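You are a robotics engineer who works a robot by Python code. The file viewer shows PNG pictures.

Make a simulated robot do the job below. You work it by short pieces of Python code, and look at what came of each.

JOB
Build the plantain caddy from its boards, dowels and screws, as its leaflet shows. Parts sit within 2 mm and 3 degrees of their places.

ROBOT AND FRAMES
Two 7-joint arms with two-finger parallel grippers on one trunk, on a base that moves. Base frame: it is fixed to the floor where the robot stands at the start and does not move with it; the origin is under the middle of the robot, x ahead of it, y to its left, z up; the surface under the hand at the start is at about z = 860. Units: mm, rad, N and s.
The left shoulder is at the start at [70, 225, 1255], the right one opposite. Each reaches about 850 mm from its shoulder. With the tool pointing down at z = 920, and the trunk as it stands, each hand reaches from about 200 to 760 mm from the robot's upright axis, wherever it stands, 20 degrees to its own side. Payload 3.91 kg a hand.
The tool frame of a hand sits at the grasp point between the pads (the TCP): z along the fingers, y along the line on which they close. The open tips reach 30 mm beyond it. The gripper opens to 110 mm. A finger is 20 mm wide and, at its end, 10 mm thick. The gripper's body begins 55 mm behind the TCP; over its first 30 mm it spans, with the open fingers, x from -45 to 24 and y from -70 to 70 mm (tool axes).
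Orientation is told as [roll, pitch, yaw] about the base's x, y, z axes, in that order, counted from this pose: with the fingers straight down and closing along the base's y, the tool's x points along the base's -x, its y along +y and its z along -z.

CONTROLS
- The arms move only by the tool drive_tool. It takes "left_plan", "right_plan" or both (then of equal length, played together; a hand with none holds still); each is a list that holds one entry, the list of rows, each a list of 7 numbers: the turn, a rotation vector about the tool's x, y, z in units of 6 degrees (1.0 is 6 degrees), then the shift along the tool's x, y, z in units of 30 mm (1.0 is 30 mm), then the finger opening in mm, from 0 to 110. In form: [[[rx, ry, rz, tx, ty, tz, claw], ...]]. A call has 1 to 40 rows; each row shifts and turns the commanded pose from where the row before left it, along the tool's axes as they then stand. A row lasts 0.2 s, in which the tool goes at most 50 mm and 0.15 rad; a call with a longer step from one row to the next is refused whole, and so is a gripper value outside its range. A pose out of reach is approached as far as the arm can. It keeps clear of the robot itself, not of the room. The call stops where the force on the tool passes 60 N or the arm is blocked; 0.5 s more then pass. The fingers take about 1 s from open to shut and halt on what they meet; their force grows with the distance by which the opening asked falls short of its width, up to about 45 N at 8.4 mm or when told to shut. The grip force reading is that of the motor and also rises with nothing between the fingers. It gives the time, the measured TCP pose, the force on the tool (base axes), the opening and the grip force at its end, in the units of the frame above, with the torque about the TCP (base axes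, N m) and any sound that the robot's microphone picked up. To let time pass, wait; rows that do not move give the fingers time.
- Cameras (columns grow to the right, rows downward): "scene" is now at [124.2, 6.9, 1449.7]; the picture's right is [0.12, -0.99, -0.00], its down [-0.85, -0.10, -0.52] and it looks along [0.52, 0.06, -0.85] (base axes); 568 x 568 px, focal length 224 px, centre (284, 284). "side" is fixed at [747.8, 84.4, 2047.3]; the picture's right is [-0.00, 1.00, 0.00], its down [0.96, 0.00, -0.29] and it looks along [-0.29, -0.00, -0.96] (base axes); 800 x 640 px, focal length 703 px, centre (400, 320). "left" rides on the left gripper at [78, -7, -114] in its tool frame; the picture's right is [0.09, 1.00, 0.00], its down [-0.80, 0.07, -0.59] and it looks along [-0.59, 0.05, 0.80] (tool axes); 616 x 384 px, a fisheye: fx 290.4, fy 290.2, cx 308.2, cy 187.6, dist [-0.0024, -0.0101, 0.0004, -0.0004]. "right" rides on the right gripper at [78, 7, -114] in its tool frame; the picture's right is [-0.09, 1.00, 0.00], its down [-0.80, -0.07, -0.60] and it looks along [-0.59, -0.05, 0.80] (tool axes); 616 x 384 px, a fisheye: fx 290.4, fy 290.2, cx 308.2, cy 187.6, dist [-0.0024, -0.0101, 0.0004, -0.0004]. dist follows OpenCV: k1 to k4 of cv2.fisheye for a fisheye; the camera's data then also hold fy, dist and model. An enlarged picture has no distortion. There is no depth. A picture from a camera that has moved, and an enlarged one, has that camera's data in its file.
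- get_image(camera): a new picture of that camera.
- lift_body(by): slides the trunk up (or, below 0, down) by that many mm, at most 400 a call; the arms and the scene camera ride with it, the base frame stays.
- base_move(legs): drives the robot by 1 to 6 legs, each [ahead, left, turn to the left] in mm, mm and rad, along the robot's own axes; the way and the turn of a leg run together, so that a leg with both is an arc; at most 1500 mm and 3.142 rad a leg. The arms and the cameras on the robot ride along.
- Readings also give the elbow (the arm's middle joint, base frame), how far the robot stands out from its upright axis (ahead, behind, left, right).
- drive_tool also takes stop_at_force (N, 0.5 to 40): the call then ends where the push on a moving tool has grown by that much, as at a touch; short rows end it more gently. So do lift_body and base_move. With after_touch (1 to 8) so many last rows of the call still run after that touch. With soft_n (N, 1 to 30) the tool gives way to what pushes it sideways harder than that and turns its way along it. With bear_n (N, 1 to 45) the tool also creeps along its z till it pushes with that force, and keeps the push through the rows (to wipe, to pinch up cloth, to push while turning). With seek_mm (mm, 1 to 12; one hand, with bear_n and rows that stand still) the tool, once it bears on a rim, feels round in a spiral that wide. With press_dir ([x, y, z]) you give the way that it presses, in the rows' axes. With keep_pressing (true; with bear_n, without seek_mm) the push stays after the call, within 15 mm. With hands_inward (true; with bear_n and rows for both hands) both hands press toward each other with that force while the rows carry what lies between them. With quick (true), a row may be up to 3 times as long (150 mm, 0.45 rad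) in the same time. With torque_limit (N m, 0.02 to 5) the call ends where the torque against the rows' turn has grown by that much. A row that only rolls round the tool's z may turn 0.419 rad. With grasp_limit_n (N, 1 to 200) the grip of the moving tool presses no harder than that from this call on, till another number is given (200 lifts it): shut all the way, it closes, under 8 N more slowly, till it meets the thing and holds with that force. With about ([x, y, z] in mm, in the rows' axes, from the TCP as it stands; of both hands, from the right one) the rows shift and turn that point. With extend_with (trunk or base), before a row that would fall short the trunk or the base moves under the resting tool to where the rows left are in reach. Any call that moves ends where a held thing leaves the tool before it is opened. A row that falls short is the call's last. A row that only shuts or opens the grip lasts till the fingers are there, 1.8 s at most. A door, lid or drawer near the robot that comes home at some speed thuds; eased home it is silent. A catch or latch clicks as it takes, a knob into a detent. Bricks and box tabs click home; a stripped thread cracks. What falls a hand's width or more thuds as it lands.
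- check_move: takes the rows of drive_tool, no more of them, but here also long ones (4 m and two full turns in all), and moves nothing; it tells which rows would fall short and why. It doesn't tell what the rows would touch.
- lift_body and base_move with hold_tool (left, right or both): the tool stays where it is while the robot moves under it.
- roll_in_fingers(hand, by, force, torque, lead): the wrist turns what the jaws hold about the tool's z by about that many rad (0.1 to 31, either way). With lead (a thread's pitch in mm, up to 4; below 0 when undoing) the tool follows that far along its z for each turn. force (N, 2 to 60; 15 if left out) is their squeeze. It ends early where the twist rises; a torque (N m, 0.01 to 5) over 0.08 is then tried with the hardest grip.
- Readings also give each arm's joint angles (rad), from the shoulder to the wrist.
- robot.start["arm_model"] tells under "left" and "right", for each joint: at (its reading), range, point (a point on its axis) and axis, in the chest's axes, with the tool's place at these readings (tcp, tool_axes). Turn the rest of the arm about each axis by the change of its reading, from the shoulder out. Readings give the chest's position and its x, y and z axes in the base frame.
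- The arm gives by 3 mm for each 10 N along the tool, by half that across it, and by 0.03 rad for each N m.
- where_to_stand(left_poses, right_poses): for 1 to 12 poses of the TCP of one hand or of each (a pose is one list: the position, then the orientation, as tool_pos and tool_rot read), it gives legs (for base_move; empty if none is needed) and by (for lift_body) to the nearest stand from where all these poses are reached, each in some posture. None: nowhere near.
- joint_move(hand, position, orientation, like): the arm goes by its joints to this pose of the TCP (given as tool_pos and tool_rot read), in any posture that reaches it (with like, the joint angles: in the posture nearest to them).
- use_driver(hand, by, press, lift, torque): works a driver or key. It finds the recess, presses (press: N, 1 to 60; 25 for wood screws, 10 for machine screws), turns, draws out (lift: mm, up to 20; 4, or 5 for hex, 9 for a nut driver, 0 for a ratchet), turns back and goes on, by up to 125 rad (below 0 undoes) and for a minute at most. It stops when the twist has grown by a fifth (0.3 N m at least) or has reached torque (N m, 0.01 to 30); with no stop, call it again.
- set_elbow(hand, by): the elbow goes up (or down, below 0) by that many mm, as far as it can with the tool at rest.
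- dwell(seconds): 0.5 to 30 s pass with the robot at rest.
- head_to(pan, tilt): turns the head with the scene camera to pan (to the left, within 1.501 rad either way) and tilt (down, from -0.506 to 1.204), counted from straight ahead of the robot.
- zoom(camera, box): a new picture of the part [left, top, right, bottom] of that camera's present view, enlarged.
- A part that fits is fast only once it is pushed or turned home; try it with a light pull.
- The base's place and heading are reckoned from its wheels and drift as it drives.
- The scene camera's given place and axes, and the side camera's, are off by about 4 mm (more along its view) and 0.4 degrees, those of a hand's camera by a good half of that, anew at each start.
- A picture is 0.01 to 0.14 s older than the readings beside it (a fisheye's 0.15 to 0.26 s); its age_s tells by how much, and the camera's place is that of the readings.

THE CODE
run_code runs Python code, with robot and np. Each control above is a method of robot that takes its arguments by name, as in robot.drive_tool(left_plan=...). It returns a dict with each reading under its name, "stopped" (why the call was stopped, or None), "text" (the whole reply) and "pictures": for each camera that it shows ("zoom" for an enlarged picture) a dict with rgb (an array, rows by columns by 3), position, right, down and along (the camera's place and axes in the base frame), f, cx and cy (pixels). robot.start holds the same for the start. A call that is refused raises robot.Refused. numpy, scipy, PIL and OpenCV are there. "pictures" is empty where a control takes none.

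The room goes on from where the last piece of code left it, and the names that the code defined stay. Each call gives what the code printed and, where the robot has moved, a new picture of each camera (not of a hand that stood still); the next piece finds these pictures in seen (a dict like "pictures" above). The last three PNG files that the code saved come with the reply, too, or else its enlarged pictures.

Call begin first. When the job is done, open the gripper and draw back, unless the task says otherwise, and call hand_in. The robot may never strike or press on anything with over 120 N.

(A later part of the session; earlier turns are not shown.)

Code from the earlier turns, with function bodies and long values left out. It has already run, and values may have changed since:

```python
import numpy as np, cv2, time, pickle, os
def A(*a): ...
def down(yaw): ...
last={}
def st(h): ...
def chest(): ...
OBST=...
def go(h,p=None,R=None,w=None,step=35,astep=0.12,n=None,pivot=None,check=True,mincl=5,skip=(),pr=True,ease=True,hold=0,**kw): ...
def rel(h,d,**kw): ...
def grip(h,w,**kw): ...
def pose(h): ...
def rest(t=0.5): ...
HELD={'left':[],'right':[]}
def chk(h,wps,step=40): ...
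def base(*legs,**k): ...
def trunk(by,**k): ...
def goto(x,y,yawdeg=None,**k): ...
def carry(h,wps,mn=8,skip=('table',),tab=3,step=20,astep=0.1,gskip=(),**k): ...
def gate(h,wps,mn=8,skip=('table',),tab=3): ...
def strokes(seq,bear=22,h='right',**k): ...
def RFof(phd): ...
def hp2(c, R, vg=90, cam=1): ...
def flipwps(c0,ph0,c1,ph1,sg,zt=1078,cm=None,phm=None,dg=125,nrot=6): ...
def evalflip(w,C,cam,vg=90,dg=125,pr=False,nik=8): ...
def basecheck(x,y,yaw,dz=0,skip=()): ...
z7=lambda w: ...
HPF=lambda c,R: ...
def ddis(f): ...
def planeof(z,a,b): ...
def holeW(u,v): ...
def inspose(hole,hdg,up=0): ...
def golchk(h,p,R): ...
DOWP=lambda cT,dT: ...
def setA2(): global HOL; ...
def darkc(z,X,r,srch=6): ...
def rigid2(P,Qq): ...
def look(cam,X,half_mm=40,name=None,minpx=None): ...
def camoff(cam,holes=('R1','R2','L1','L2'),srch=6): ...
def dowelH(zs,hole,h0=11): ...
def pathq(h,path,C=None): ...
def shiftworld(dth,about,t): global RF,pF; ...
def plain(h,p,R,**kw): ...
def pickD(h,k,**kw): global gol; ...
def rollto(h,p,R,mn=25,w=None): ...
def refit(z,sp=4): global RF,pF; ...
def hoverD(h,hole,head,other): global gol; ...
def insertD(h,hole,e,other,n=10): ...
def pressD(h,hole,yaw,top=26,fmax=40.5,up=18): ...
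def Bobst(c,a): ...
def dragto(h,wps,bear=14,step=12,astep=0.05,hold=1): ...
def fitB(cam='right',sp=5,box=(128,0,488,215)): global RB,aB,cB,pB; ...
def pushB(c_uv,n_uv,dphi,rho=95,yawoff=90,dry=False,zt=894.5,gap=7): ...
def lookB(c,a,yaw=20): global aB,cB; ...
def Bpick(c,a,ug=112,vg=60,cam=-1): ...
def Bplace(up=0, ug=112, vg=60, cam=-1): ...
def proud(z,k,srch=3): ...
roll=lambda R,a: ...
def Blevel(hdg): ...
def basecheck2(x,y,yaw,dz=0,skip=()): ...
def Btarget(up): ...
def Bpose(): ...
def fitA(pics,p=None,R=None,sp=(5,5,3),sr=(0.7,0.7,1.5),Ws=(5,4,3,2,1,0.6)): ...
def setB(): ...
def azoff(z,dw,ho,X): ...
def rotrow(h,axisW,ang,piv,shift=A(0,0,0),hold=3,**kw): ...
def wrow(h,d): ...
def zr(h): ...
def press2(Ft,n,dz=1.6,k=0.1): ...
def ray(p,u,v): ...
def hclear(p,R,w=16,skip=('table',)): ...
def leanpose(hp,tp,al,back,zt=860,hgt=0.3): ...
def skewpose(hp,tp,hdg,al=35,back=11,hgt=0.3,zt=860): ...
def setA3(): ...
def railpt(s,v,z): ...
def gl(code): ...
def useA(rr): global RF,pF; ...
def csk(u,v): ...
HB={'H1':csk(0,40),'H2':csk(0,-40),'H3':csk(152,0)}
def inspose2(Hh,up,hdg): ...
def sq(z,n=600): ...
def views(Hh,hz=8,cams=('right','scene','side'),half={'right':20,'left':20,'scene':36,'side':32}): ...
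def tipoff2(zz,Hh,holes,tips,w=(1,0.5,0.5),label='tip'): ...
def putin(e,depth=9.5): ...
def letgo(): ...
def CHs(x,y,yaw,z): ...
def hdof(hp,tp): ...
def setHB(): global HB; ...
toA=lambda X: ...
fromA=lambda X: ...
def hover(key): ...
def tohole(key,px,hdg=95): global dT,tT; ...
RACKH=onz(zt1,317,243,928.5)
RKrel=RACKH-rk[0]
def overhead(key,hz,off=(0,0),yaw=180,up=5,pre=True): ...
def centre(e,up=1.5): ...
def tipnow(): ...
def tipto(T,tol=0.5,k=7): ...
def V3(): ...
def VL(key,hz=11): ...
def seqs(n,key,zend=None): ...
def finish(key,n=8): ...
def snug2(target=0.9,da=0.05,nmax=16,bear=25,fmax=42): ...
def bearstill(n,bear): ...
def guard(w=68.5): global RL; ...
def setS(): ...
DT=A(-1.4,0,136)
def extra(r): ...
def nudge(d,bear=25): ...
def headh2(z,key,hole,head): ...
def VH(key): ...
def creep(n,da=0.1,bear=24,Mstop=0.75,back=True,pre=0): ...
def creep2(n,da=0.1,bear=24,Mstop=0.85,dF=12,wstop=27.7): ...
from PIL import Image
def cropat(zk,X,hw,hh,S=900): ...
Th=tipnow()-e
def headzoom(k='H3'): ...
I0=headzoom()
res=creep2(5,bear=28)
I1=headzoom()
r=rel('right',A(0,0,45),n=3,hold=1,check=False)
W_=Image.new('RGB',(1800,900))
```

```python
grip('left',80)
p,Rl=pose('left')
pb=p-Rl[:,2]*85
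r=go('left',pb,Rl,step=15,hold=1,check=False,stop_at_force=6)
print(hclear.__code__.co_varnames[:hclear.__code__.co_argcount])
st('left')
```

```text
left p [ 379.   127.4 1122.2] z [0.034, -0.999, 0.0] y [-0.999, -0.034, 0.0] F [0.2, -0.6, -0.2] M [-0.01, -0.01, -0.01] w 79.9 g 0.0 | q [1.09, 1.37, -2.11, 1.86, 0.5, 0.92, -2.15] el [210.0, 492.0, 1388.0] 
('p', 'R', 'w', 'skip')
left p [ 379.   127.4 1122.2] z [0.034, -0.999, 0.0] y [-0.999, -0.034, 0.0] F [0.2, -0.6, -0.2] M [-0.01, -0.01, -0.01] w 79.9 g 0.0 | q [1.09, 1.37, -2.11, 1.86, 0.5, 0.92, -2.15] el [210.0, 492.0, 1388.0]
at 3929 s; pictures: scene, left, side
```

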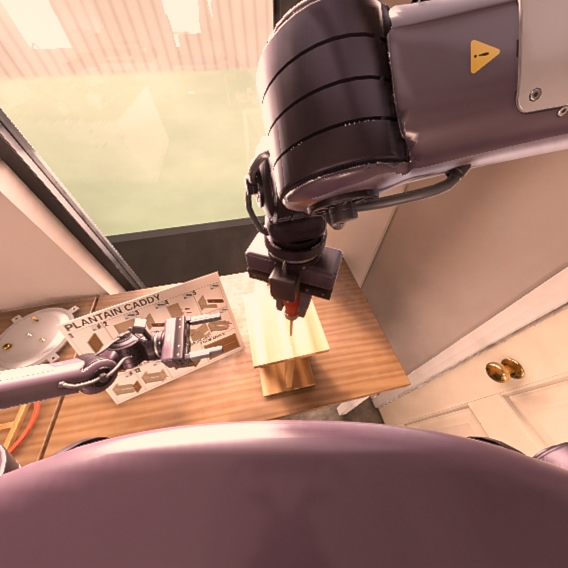

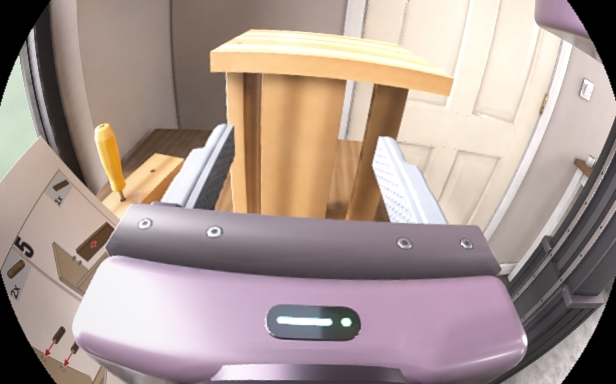

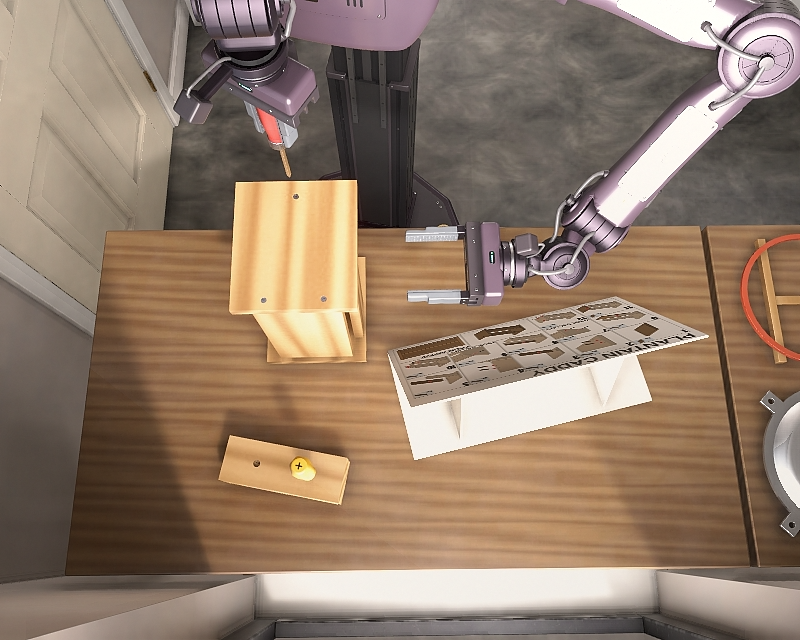

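```python
from scipy.spatial.transform import Rotation as Rot_
p,Rl=pose('left')
Rup=Rl@Rot_.from_rotvec([0,np.radians(12),0]).as_matrix()
print(Rup[:,2], Rup[:,0])
pv=A(345,125,1090)
print('cam',pv+Rup@A(78,-7,-114))
chk('left',[(pv,Rup)])
print(hclear(pv,Rup,80,()))
```

```text
[ 0.03 -0.98  0.21] [-0.01  0.21  0.98]
cam [ 347.64  252.89 1142.59]
2 every row is in reach {'ok': True, 'cl': (70, 'leaf12'), 'sc': 182, 'mg': 0.45}
[(64, 'leaf'), (70, 'rail-1'), (80, 'B')]
at 3929 s; pictures: scene, side
```

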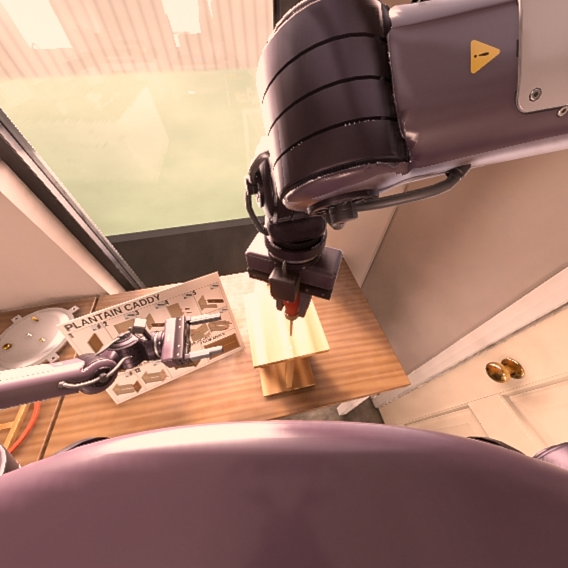

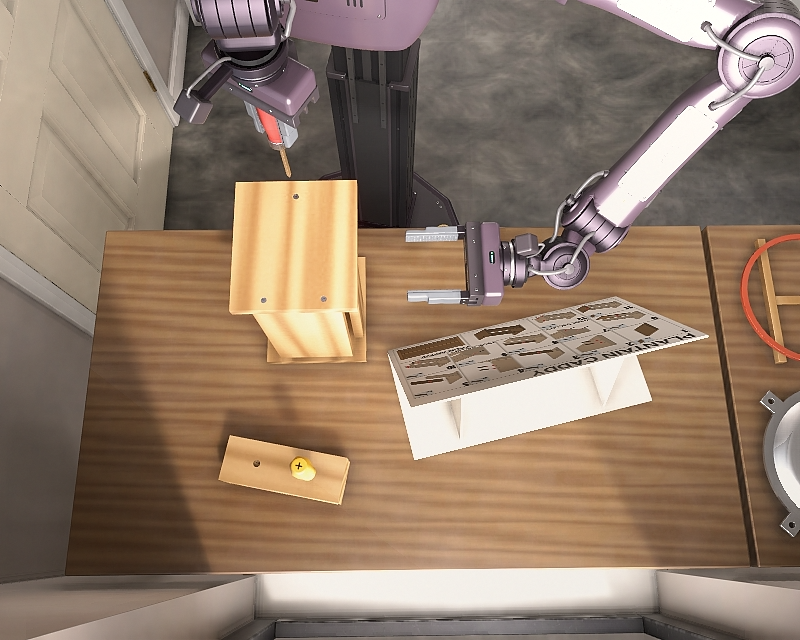

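```python
r=go('left',pv,Rup,step=20,astep=0.06,hold=2,stop_at_force=8)
rest(0.8) if False else robot.dwell(seconds=0.6)
pts=[A(445,0,1146),A(382,5,1146),A(293,-48,1146)]
W_=Image.new('RGB',(1800,700))
for i,X_ in enumerate(pts):
    zk=look('left',X_,30); I_=Image.fromarray(zk['rgb']); w_,h_=I_.size; s_=min(w_,h_); W_.paste(I_.crop(((w_-s_)//2,(h_-s_)//2,(w_+s_)//2,(h_+s_)//2)).resize((600,600),Image.LANCZOS),(600*i,0))
W_.crop((0,0,1800,600)).save('a.png')
```

```text
left p [ 344.4  124.6 1088.7] z [0.035, -0.977, 0.21] y [-0.999, -0.036, -0.002] F [0.5, -0.6, 0.0] M [-0.02, -0.03, 0.0] w 79.9 g 0.0 | q [0.72, 1.17, -1.99, 1.64, 0.99, 1.04, -1.96] el [222.0, 466.0, 1326.0]
at 3932 s; pictures: scene, left, side, a.png
```

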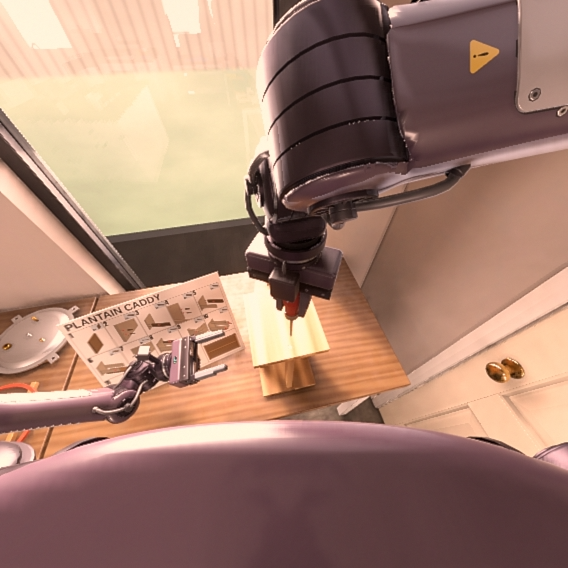

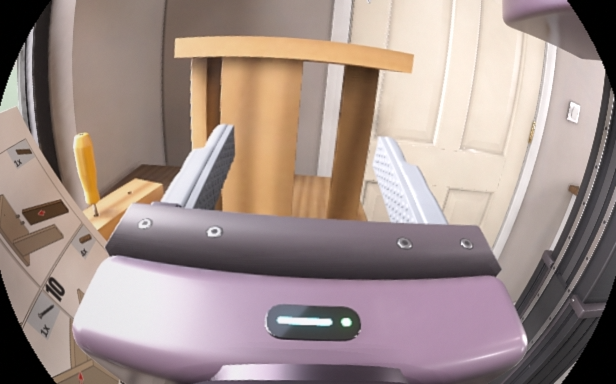

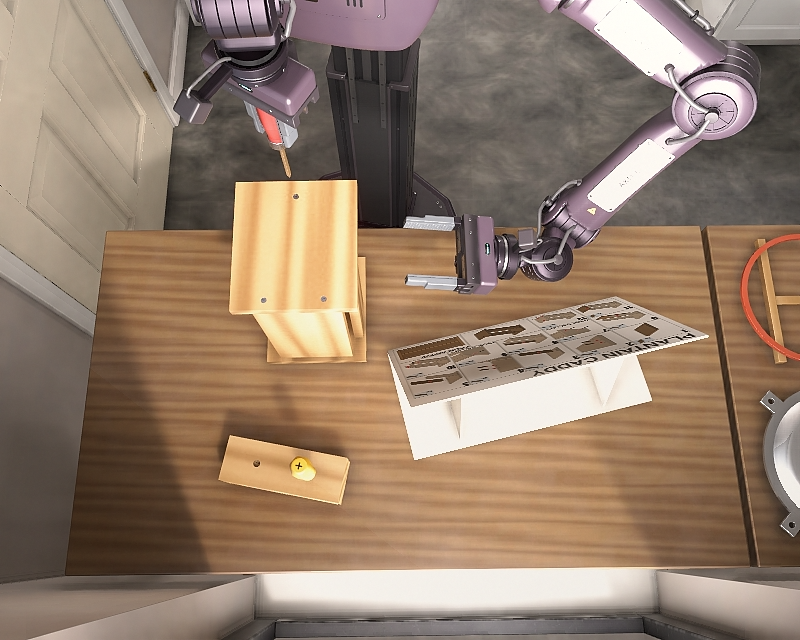

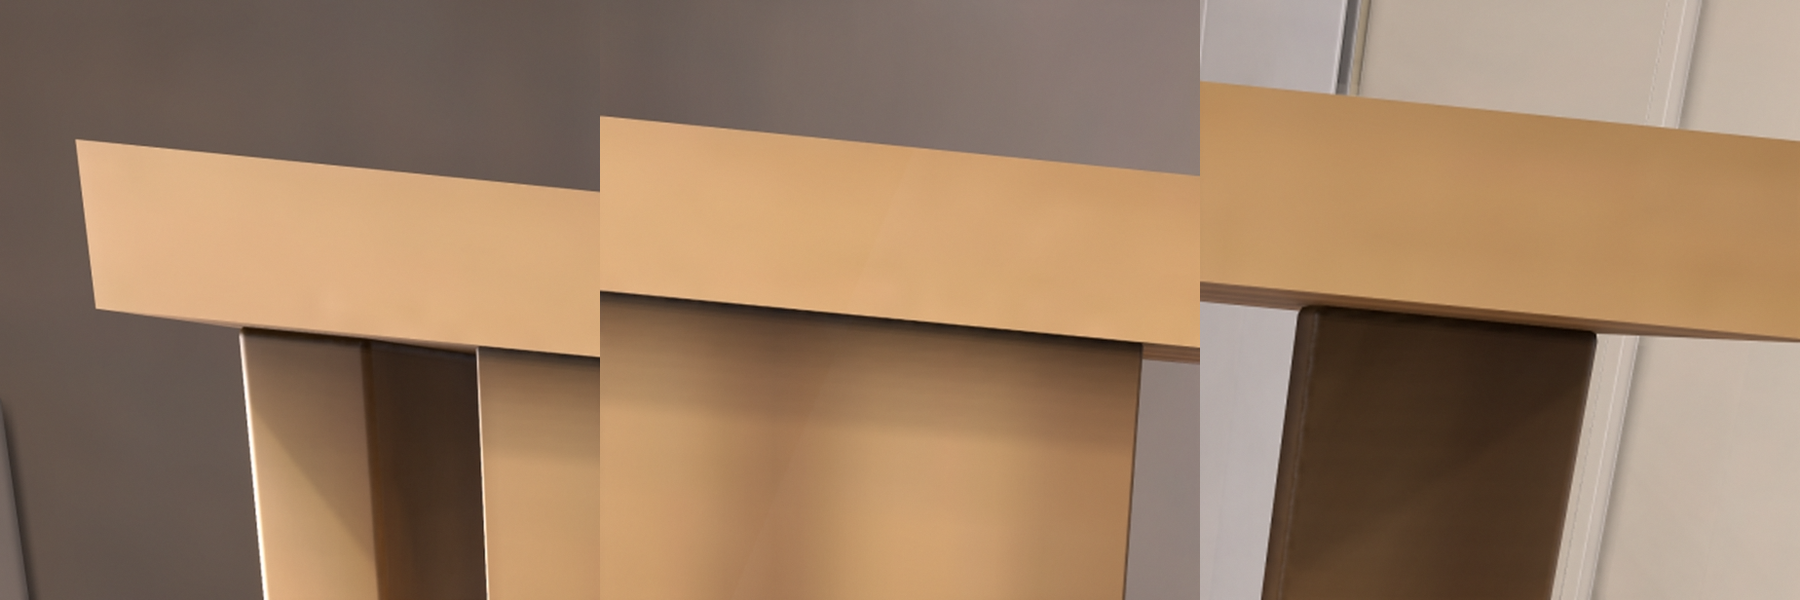

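```python
wps=[(A(345,150,1250),Rl),(A(330,260,1330),Rl)]
chk('left',wps)
for p_,R_ in wps: print(hclear(p_,R_,80,()))
r=go('left',wps[0][0],wps[0][1],step=30,astep=0.06,hold=1,stop_at_force=8)
r=go('left',wps[1][0],wps[1][1],step=30,hold=1,stop_at_force=8)
```

```text
9 every row is in reach {'ok': True, 'cl': (88, 'leaf12'), 'sc': 116, 'mg': 0.27}
[(121, 'B'), (134, 'rail-1'), (151, 'leaf')]
[(204, 'leaf'), (257, 'B'), (270, 'rail-1')]
left p [ 345.8  149.5 1251.9] z [0.032, -0.999, 0.0] y [-0.999, -0.032, -0.006] F [0.6, 0.9, 0.4] M [-0.02, -0.01, 0.0] w 79.9 g 0.0 | q [1.26, 1.84, -1.93, 2.25, 0.08, 0.96, -2.17] el [90.0, 518.0, 1443.0] 
left p [ 331.1  261.3 1328.7] z [0.034, -0.999, -0.002] y [-0.999, -0.034, 0.007] F [-0.2, -0.4, -0.1] M [-0.02, 0.01, 0.01] w 79.9 g 0.1 | q [1.29, 2.18, -1.72, 2.2, 0.01, 1.34, -1.96] el [-6.0, 498.0, 1474.0]
at 3945 s; pictures: scene, left, side
```

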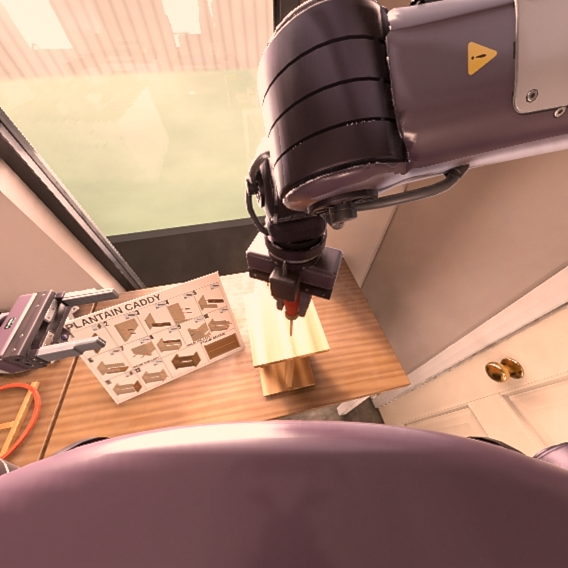

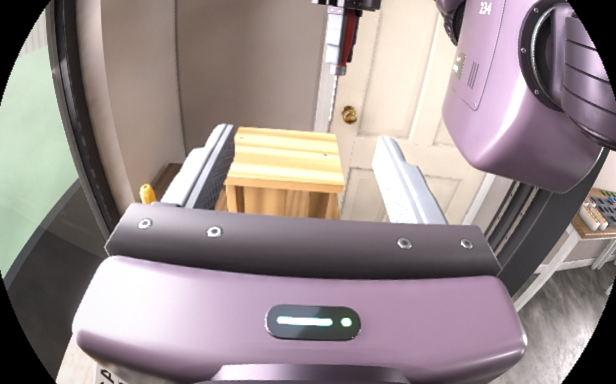

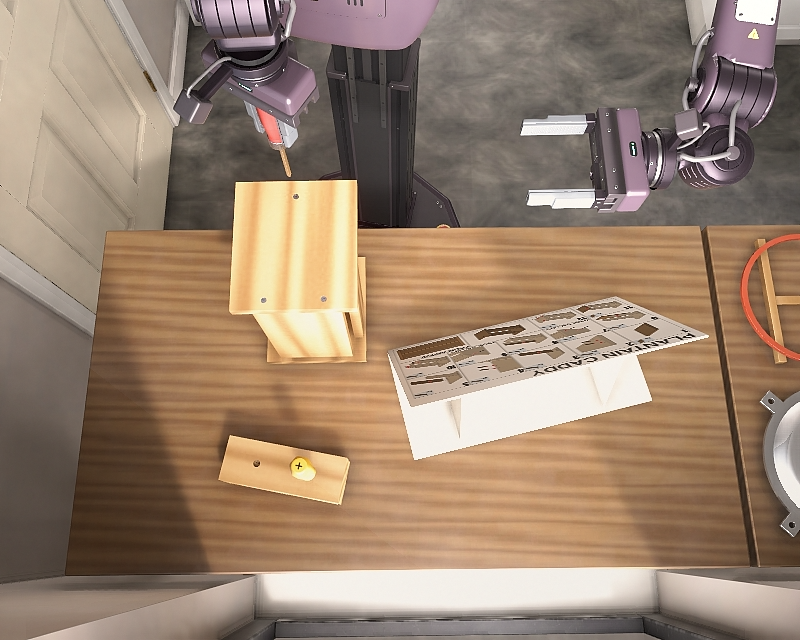

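```python
z1=robot.zoom(camera='scene',box=[150,270,250,370])['pictures']['zoom']['rgb']
z2=robot.zoom(camera='scene',box=[95,315,195,415])['pictures']['zoom']['rgb']
z3=robot.zoom(camera='scene',box=[60,275,160,375])['pictures']['zoom']['rgb']
for n_,im in zip(('a','b','c'),(z3,z1,z2)):
    Image.fromarray(im).resize((1000,1000),Image.LANCZOS).save(n_+'.png')
```

```text
at 3945 s; pictures: a.png, b.png, c.png
```

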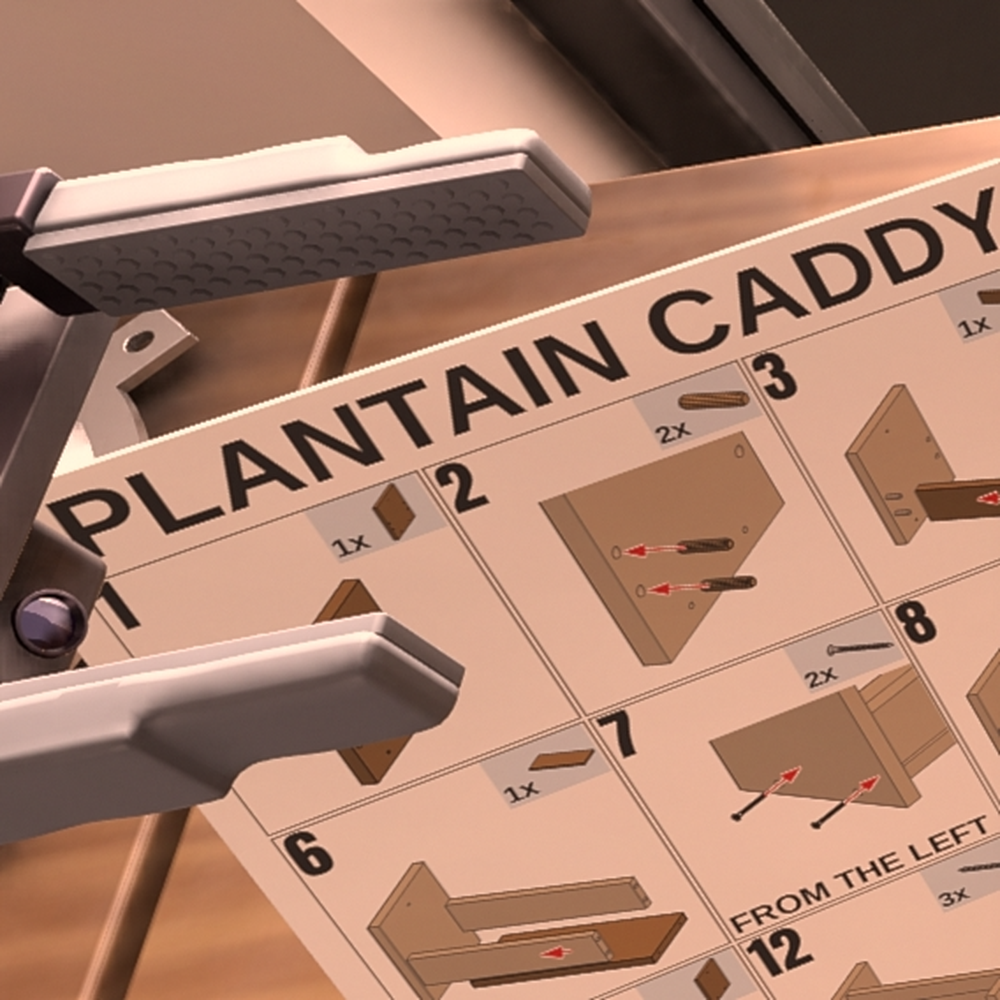

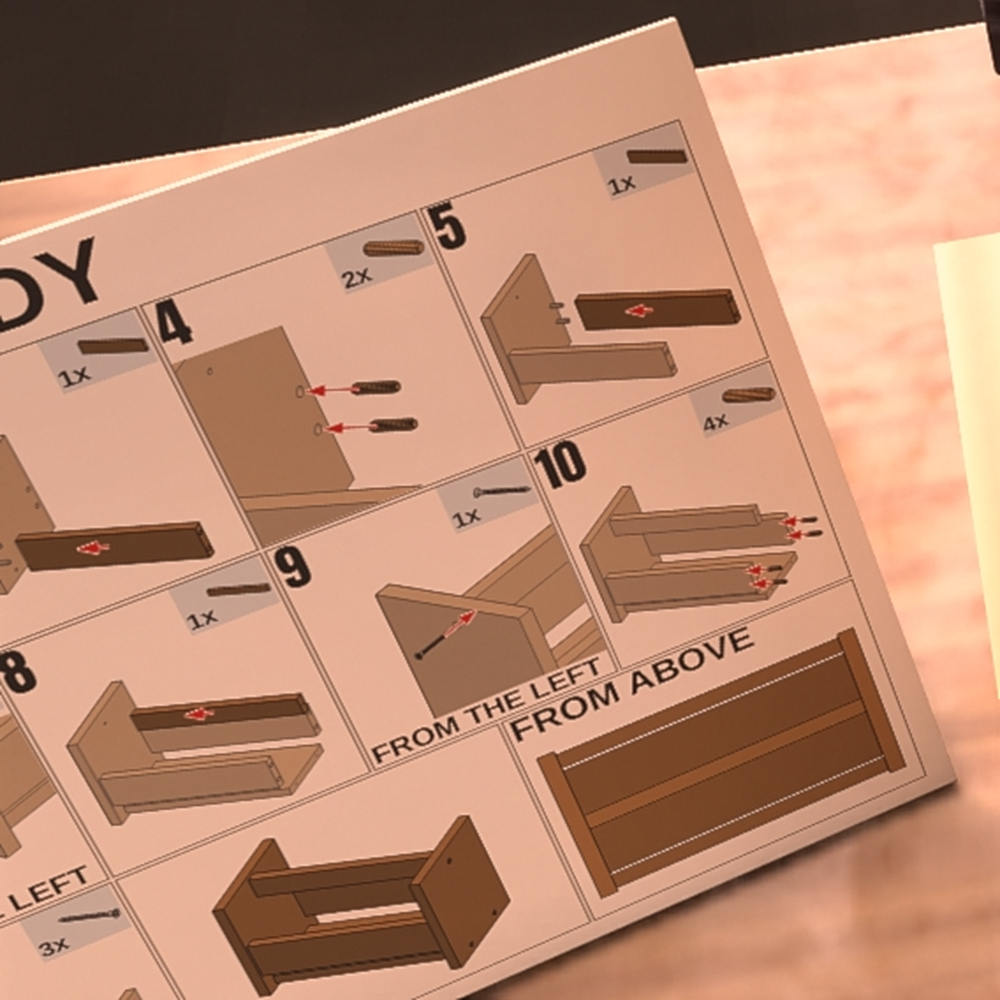

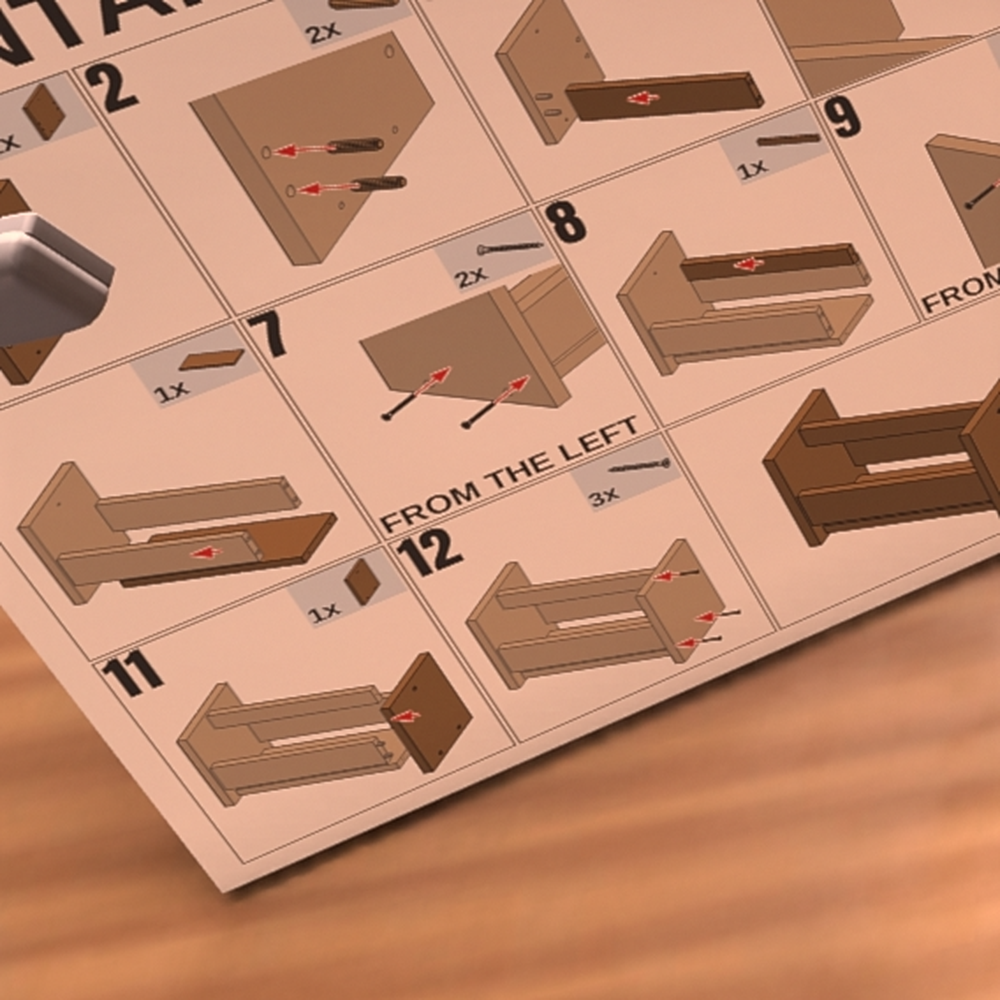

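```python
print(HELD['right'][:1] if HELD['right'] else None, chest()[0])
wps=[(A(430,-150,1360),down(135))]
print(gate('right',wps)); chk('right',wps)
r=carry('right',wps) if False else go('right',wps[0][0],wps[0][1],step=30,hold=1,stop_at_force=8)
print(basecheck(105,6,-19), basecheck2(105,6,-19))
import inspect; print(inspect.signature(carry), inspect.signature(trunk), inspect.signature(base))
```

```text
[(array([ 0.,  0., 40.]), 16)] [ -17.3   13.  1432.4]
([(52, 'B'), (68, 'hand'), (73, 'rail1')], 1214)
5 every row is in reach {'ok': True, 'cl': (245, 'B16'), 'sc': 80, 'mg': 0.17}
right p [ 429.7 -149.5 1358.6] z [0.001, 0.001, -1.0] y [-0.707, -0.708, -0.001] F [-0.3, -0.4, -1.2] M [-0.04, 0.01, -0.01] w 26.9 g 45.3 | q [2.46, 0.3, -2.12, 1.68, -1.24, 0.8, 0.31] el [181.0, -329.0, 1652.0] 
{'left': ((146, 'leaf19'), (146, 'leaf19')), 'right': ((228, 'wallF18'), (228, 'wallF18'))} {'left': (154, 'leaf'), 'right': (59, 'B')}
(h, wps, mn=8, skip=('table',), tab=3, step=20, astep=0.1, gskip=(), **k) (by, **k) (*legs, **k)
at 3952 s; pictures: scene, right, left, side
```

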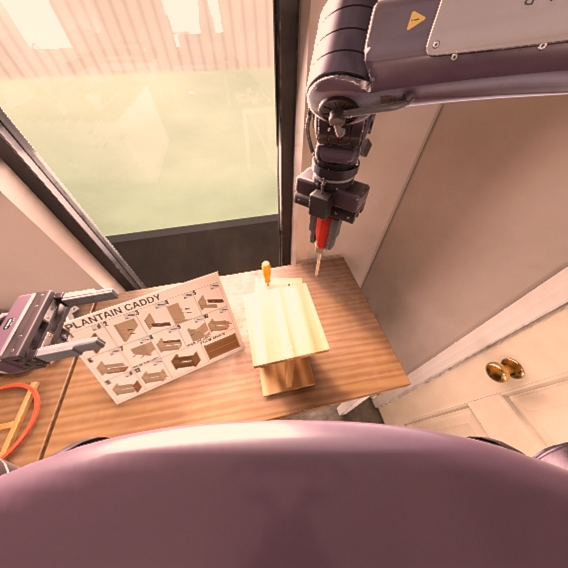

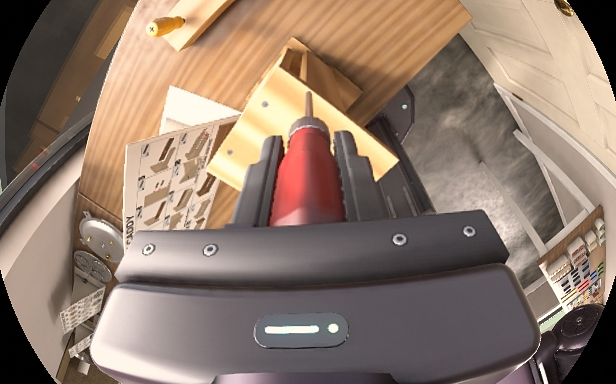

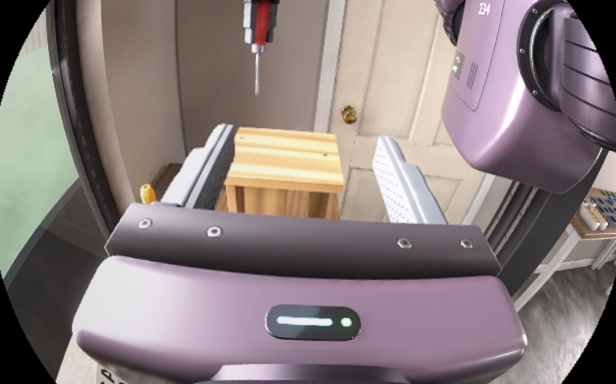

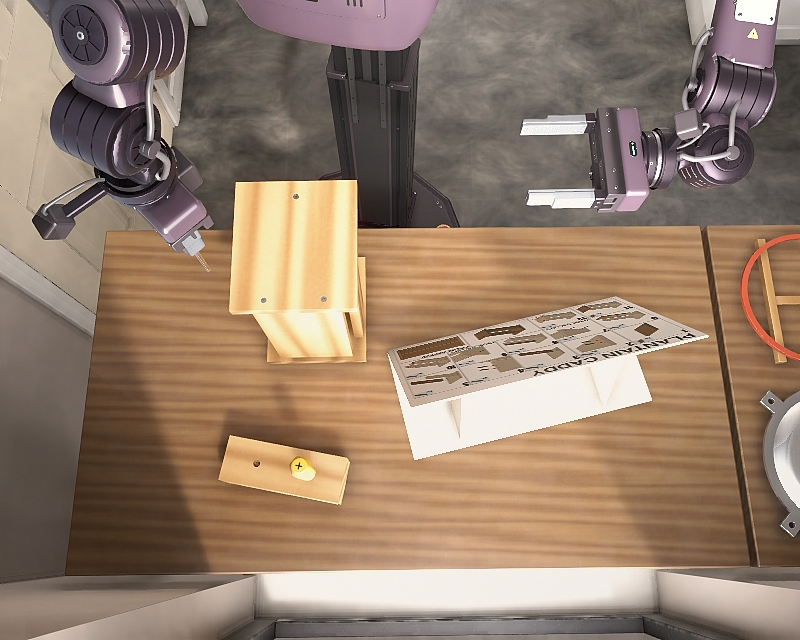

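```python
pl=robot.get_image(camera='left')['pictures']['left']
for px in ((480,168),(520,186),(565,192),(590,178),(445,110)):
    o_=ray(pl,*px) if ray.__code__.co_argcount>=3 else ray(pl,px)
    print(px,o_)
print(pl['position'])
```

```text
(480, 168) (array([ 333.6,  373.3, 1406.4]), array([-0.57, -0.72, -0.38]))
(520, 186) (array([ 333.6,  373.3, 1406.4]), array([-0.69, -0.63, -0.37]))
(565, 192) (array([ 333.6,  373.3, 1406.4]), array([-0.79, -0.53, -0.31]))
(590, 178) (array([ 333.6,  373.3, 1406.4]), array([-0.84, -0.49, -0.23]))
(445, 110) (array([ 333.6,  373.3, 1406.4]), array([-0.45, -0.86, -0.26]))
[ 333.6  373.3 1406.4]
at 3952 s; pictures: none, as the robot has not moved
```

```python
r=goto(105,6,-19)
print(last['robot x, y, heading'], chest()[0]); st('right'); st('left')
print(OBST['rack'], OBST['drivers'], RACKH, RKrel)
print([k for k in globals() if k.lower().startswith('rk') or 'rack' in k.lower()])
```

```text
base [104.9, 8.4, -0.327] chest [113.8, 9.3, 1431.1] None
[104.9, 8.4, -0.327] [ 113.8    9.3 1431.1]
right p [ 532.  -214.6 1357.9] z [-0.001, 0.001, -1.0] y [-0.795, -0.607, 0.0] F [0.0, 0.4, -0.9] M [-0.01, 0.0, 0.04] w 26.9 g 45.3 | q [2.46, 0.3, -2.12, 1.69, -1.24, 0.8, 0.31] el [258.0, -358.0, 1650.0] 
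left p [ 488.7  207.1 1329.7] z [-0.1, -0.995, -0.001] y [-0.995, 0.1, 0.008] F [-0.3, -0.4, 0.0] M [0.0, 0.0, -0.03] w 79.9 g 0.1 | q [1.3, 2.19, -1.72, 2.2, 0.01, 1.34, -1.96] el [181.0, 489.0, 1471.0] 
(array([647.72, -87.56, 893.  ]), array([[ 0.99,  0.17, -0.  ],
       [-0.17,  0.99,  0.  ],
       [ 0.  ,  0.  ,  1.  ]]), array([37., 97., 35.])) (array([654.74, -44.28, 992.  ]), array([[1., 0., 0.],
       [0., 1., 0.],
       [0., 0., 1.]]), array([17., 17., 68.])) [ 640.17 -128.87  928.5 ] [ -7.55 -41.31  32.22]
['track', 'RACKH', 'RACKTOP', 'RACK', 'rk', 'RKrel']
at 3955 s; pictures: scene, right, left, side
```

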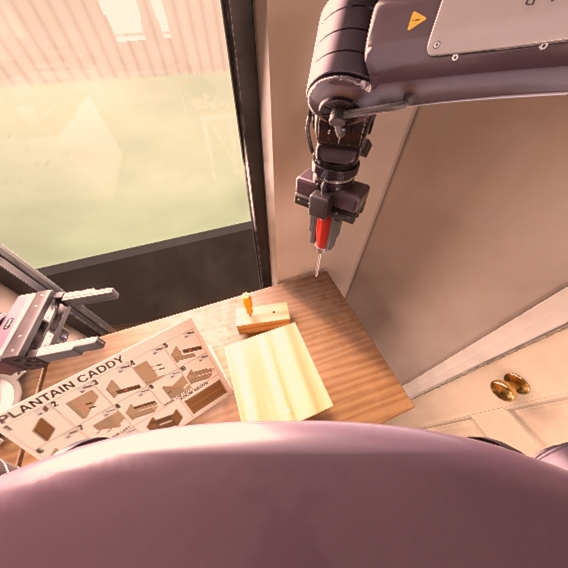

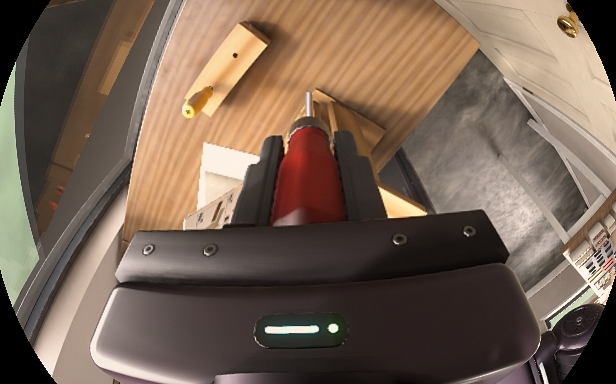

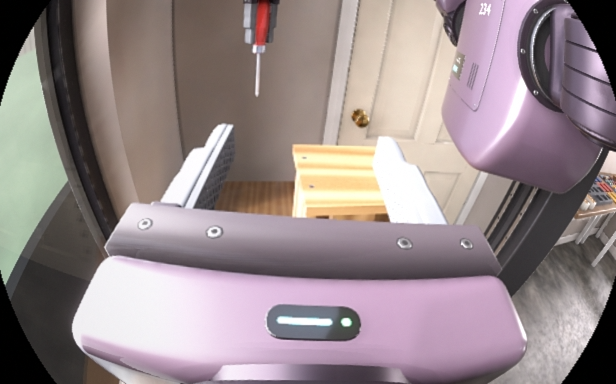

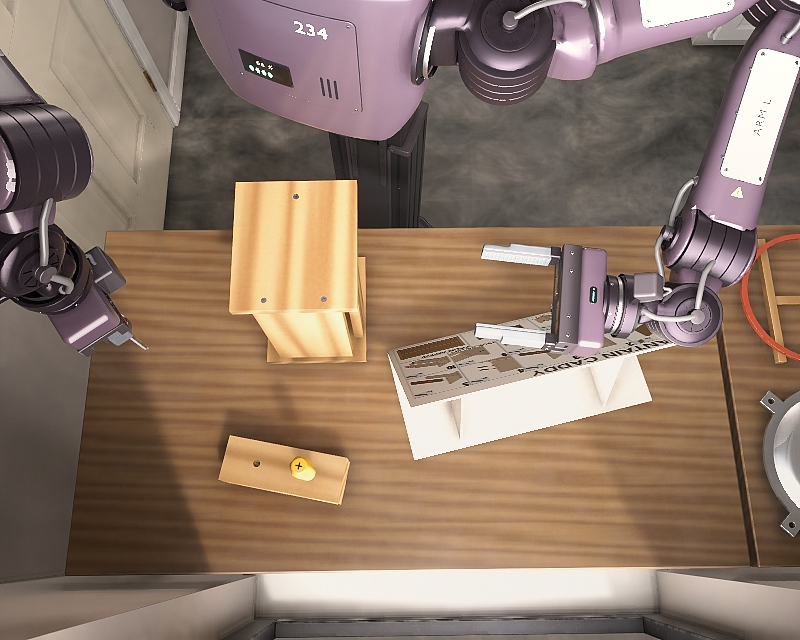

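```python
Rt=down(125)
Tt=RACKH+A(0,0,25); pt=Tt-Rt@DT
wps=[(A(600,-185,1320),Rt),(A(630,-150,1220),Rt),(pt,Rt)]
g=gate('right',wps); print(g); chk('right',wps)
print(hclear(A(pt[0],pt[1],1001),Rt,52,()))
```

```text
([(24, 'rack'), (47, 'drivers'), (104, 'B')], 952)
10 every row is in reach {'ok': True, 'cl': (90, 'drivers16'), 'sc': 91, 'mg': 0.22}
[(12, 'drivers'), (43, 'rack'), (107, 'B')]
at 3955 s; pictures: scene, side
```

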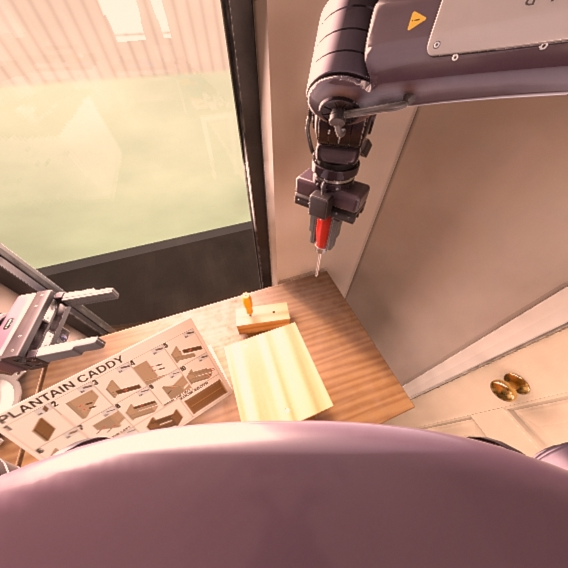

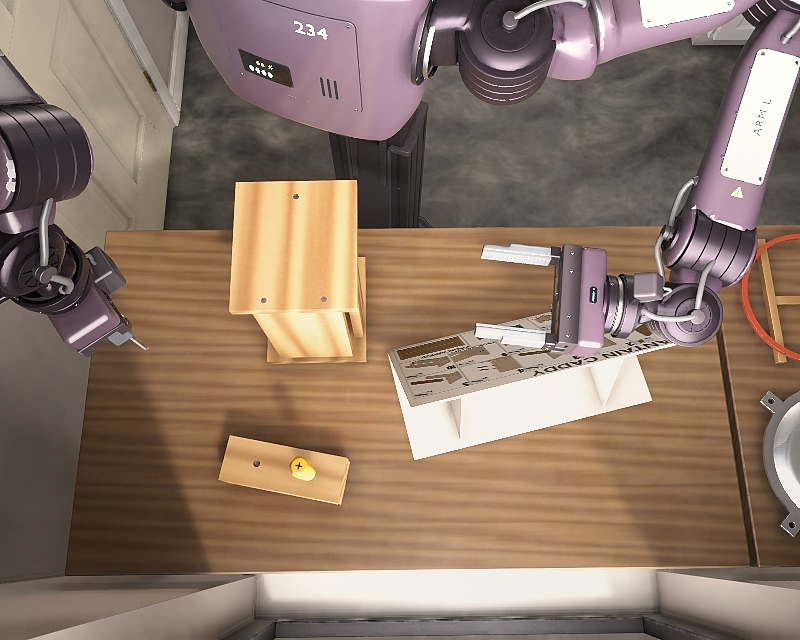

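```python
best=None
for yw in (85,95,105,115,125,135):
    Rt=down(yw); pt=RACKH-Rt@DT
    h_=hclear(A(pt[0],pt[1],1001),Rt,52,()); print(yw,h_)
```

```text
85 [(22, 'drivers'), (43, 'rack'), (107, 'B')]
95 [(20, 'drivers'), (43, 'rack'), (107, 'B')]
105 [(18, 'drivers'), (43, 'rack'), (104, 'B')]
115 [(17, 'drivers'), (43, 'rack'), (104, 'B')]
125 [(12, 'drivers'), (43, 'rack'), (107, 'B')]
135 [(1, 'drivers'), (43, 'rack'), (98, 'wallF')]
at 3955 s; pictures: none, as the robot has not moved
```

```python
Rt=down(105)
Tt=RACKH+A(0,0,22); pt=Tt-Rt@DT
wps=[(A(600,-185,1320),Rt),(A(630,-150,1220),Rt),(pt,Rt)]
g=gate('right',wps); print(g); chk('right',wps)
assert g[0][0][0]>15
for p_,R_ in wps:
    r=go('right',p_,R_,step=25,hold=1,stop_at_force=6)
    if r['stopped']: break
robot.dwell(seconds=0.6)
def VR(hz=10):
    zs=[look('right',RACKH+A(0,0,hz),22),look('scene',RACKH+A(0,0,hz),45),look('side',RACKH+A(0,0,hz),45)]
    zs=[sq(z_) for z_ in zs]
    W_=Image.new('RGB',(1800,600))
    for i,z_ in enumerate(zs): W_.paste(Image.fromarray(z_['rgb']),(600*i,0))
    W_.save('a.png'); return zs
zs=VR(); print([z_['rgb'].shape for z_ in zs], tipnow())
```

```text
([(21, 'rack'), (53, 'drivers'), (101, 'B')], 948)
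10 every row is in reach {'ok': True, 'cl': (94, 'drivers16'), 'sc': 93, 'mg': 0.22}
right p [ 598.6 -183.2 1320.5] z [-0.002, -0.003, -1.0] y [-0.965, -0.264, 0.003] F [0.9, 0.2, -1.4] M [-0.01, -0.02, -0.02] w 26.9 g 45.0 | q [2.26, 0.09, -2.12, 1.37, -1.26, 0.77, 0.61] el [321.0, -313.0, 1613.0] 
right p [ 629.  -149.8 1220.6] z [-0.0, 0.005, -1.0] y [-0.967, -0.256, -0.001] F [-0.2, 0.3, -0.8] M [0.0, 0.04, 0.01] w 26.9 g 45.0 | q [2.04, -0.04, -2.17, 1.24, -1.12, 0.64, 0.7] el [368.0, -287.0, 1554.0] 
right p [ 642.5 -131.9 1086.8] z [0.006, 0.002, -1.0] y [-0.966, -0.257, -0.006] F [-0.4, 0.6, -1.1] M [0.01, -0.03, 0.01] w 26.9 g 45.4 | q [1.71, -0.15, -2.2, 1.02, -1.05, 0.44, 0.66] el [397.0, -265.0, 1460.0] 
[(600, 600, 3), (600, 600, 3), (600, 600, 3)] [ 642.26 -129.1   950.85]
at 3970 s; pictures: scene, right, left, side, a.png
```

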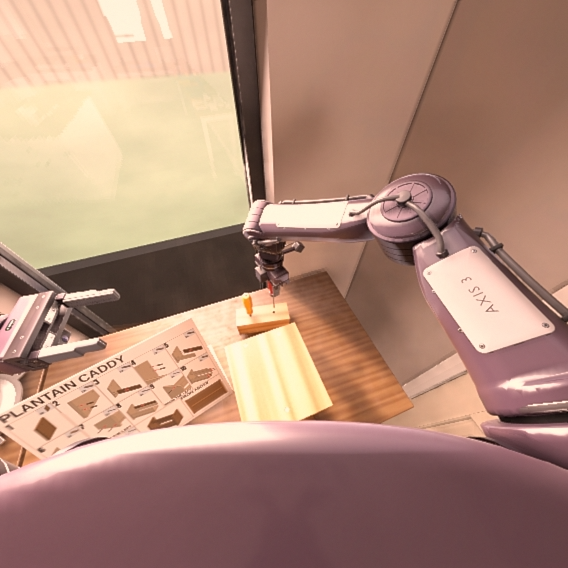

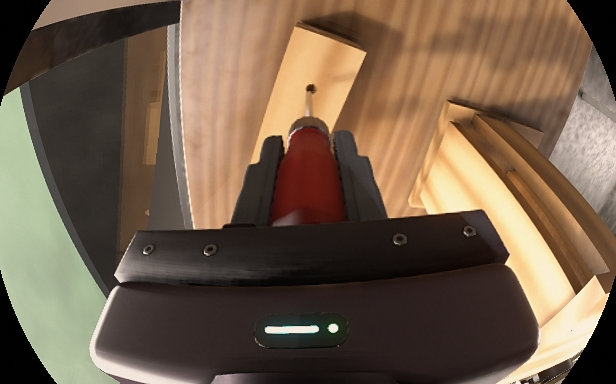

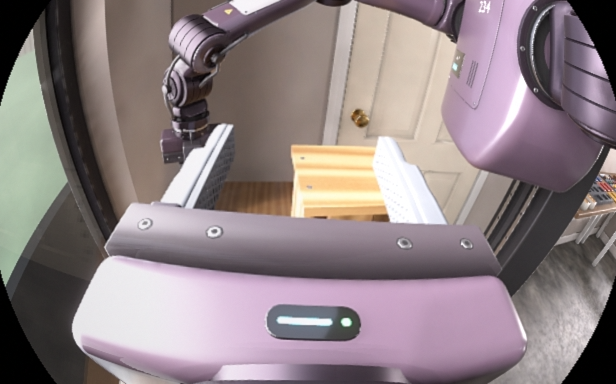

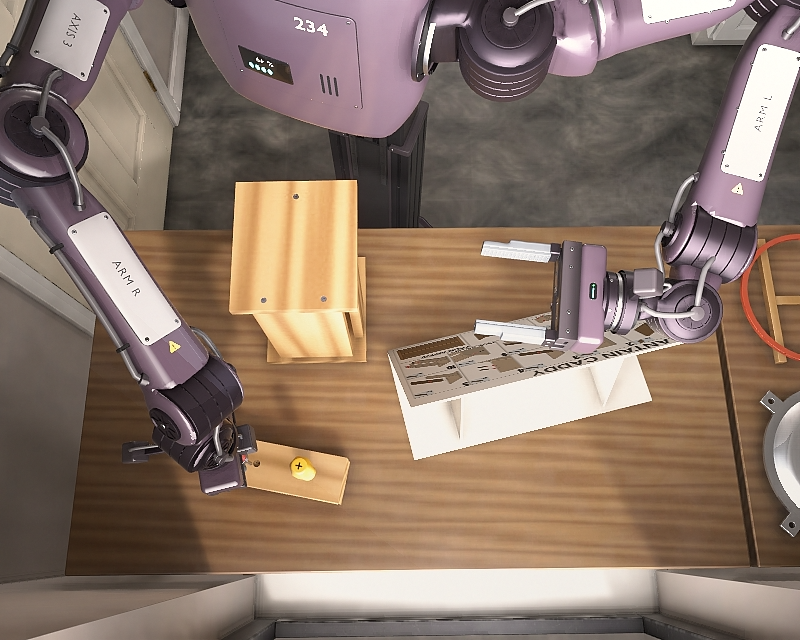

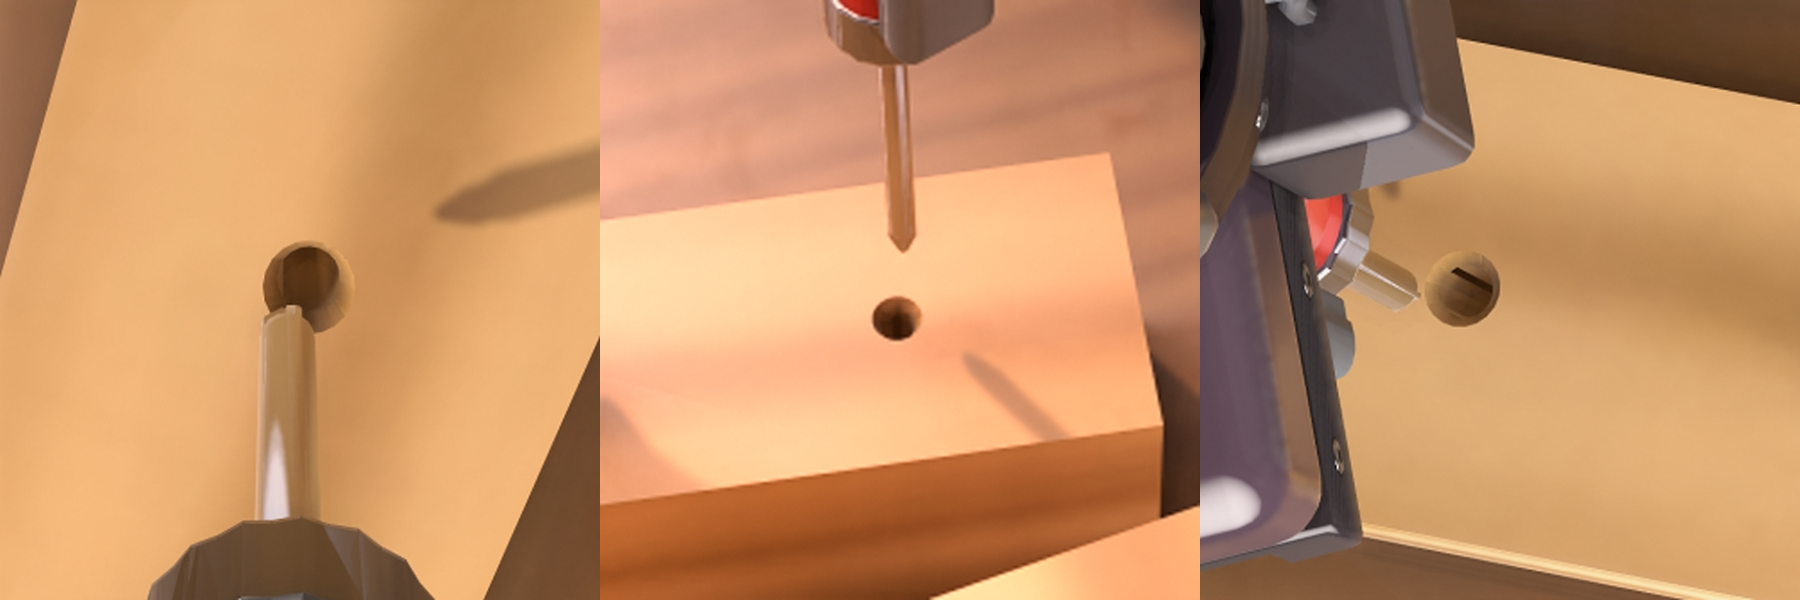

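```python
e=tipoff2(zs,RACKH,[(309,287),(297,318),(262,289)],[(293,306),(303,252),(221,297)],w=(1,1,0.7))
Th=tipnow()-e; print(Th)
p,Rn=pose('right')
go('right',Th+A(0,0,7)-Rt@DT,Rt,n=4,hold=2,check=False,stop_at_force=4)
tipto(Th+A(0,0,4),tol=0.7,k=6)
zs=VR(2); print(tipnow()-Th)
```

```text
tip [ 2.97 -2.9  19.71] res [0.73, 0.57, 1.07]
[ 639.3  -126.2   931.14]
right p [ 639.4 -128.9 1073.5] z [-0.0, -0.007, -1.0] y [-0.967, -0.256, 0.002] F [0.2, -0.8, -0.7] M [0.01, 0.01, 0.01] w 26.9 g 45.4 | q [1.68, -0.17, -2.22, 1.0, -1.04, 0.43, 0.66] el [398.0, -261.0, 1455.0] 
[-0.28 -2.34  2.36] [1.49 0.13 1.06] [-0.21  0.53 -0.84] 
[-0.49  0.46  3.57]
at 3974 s; pictures: scene, right, side, a.png
```

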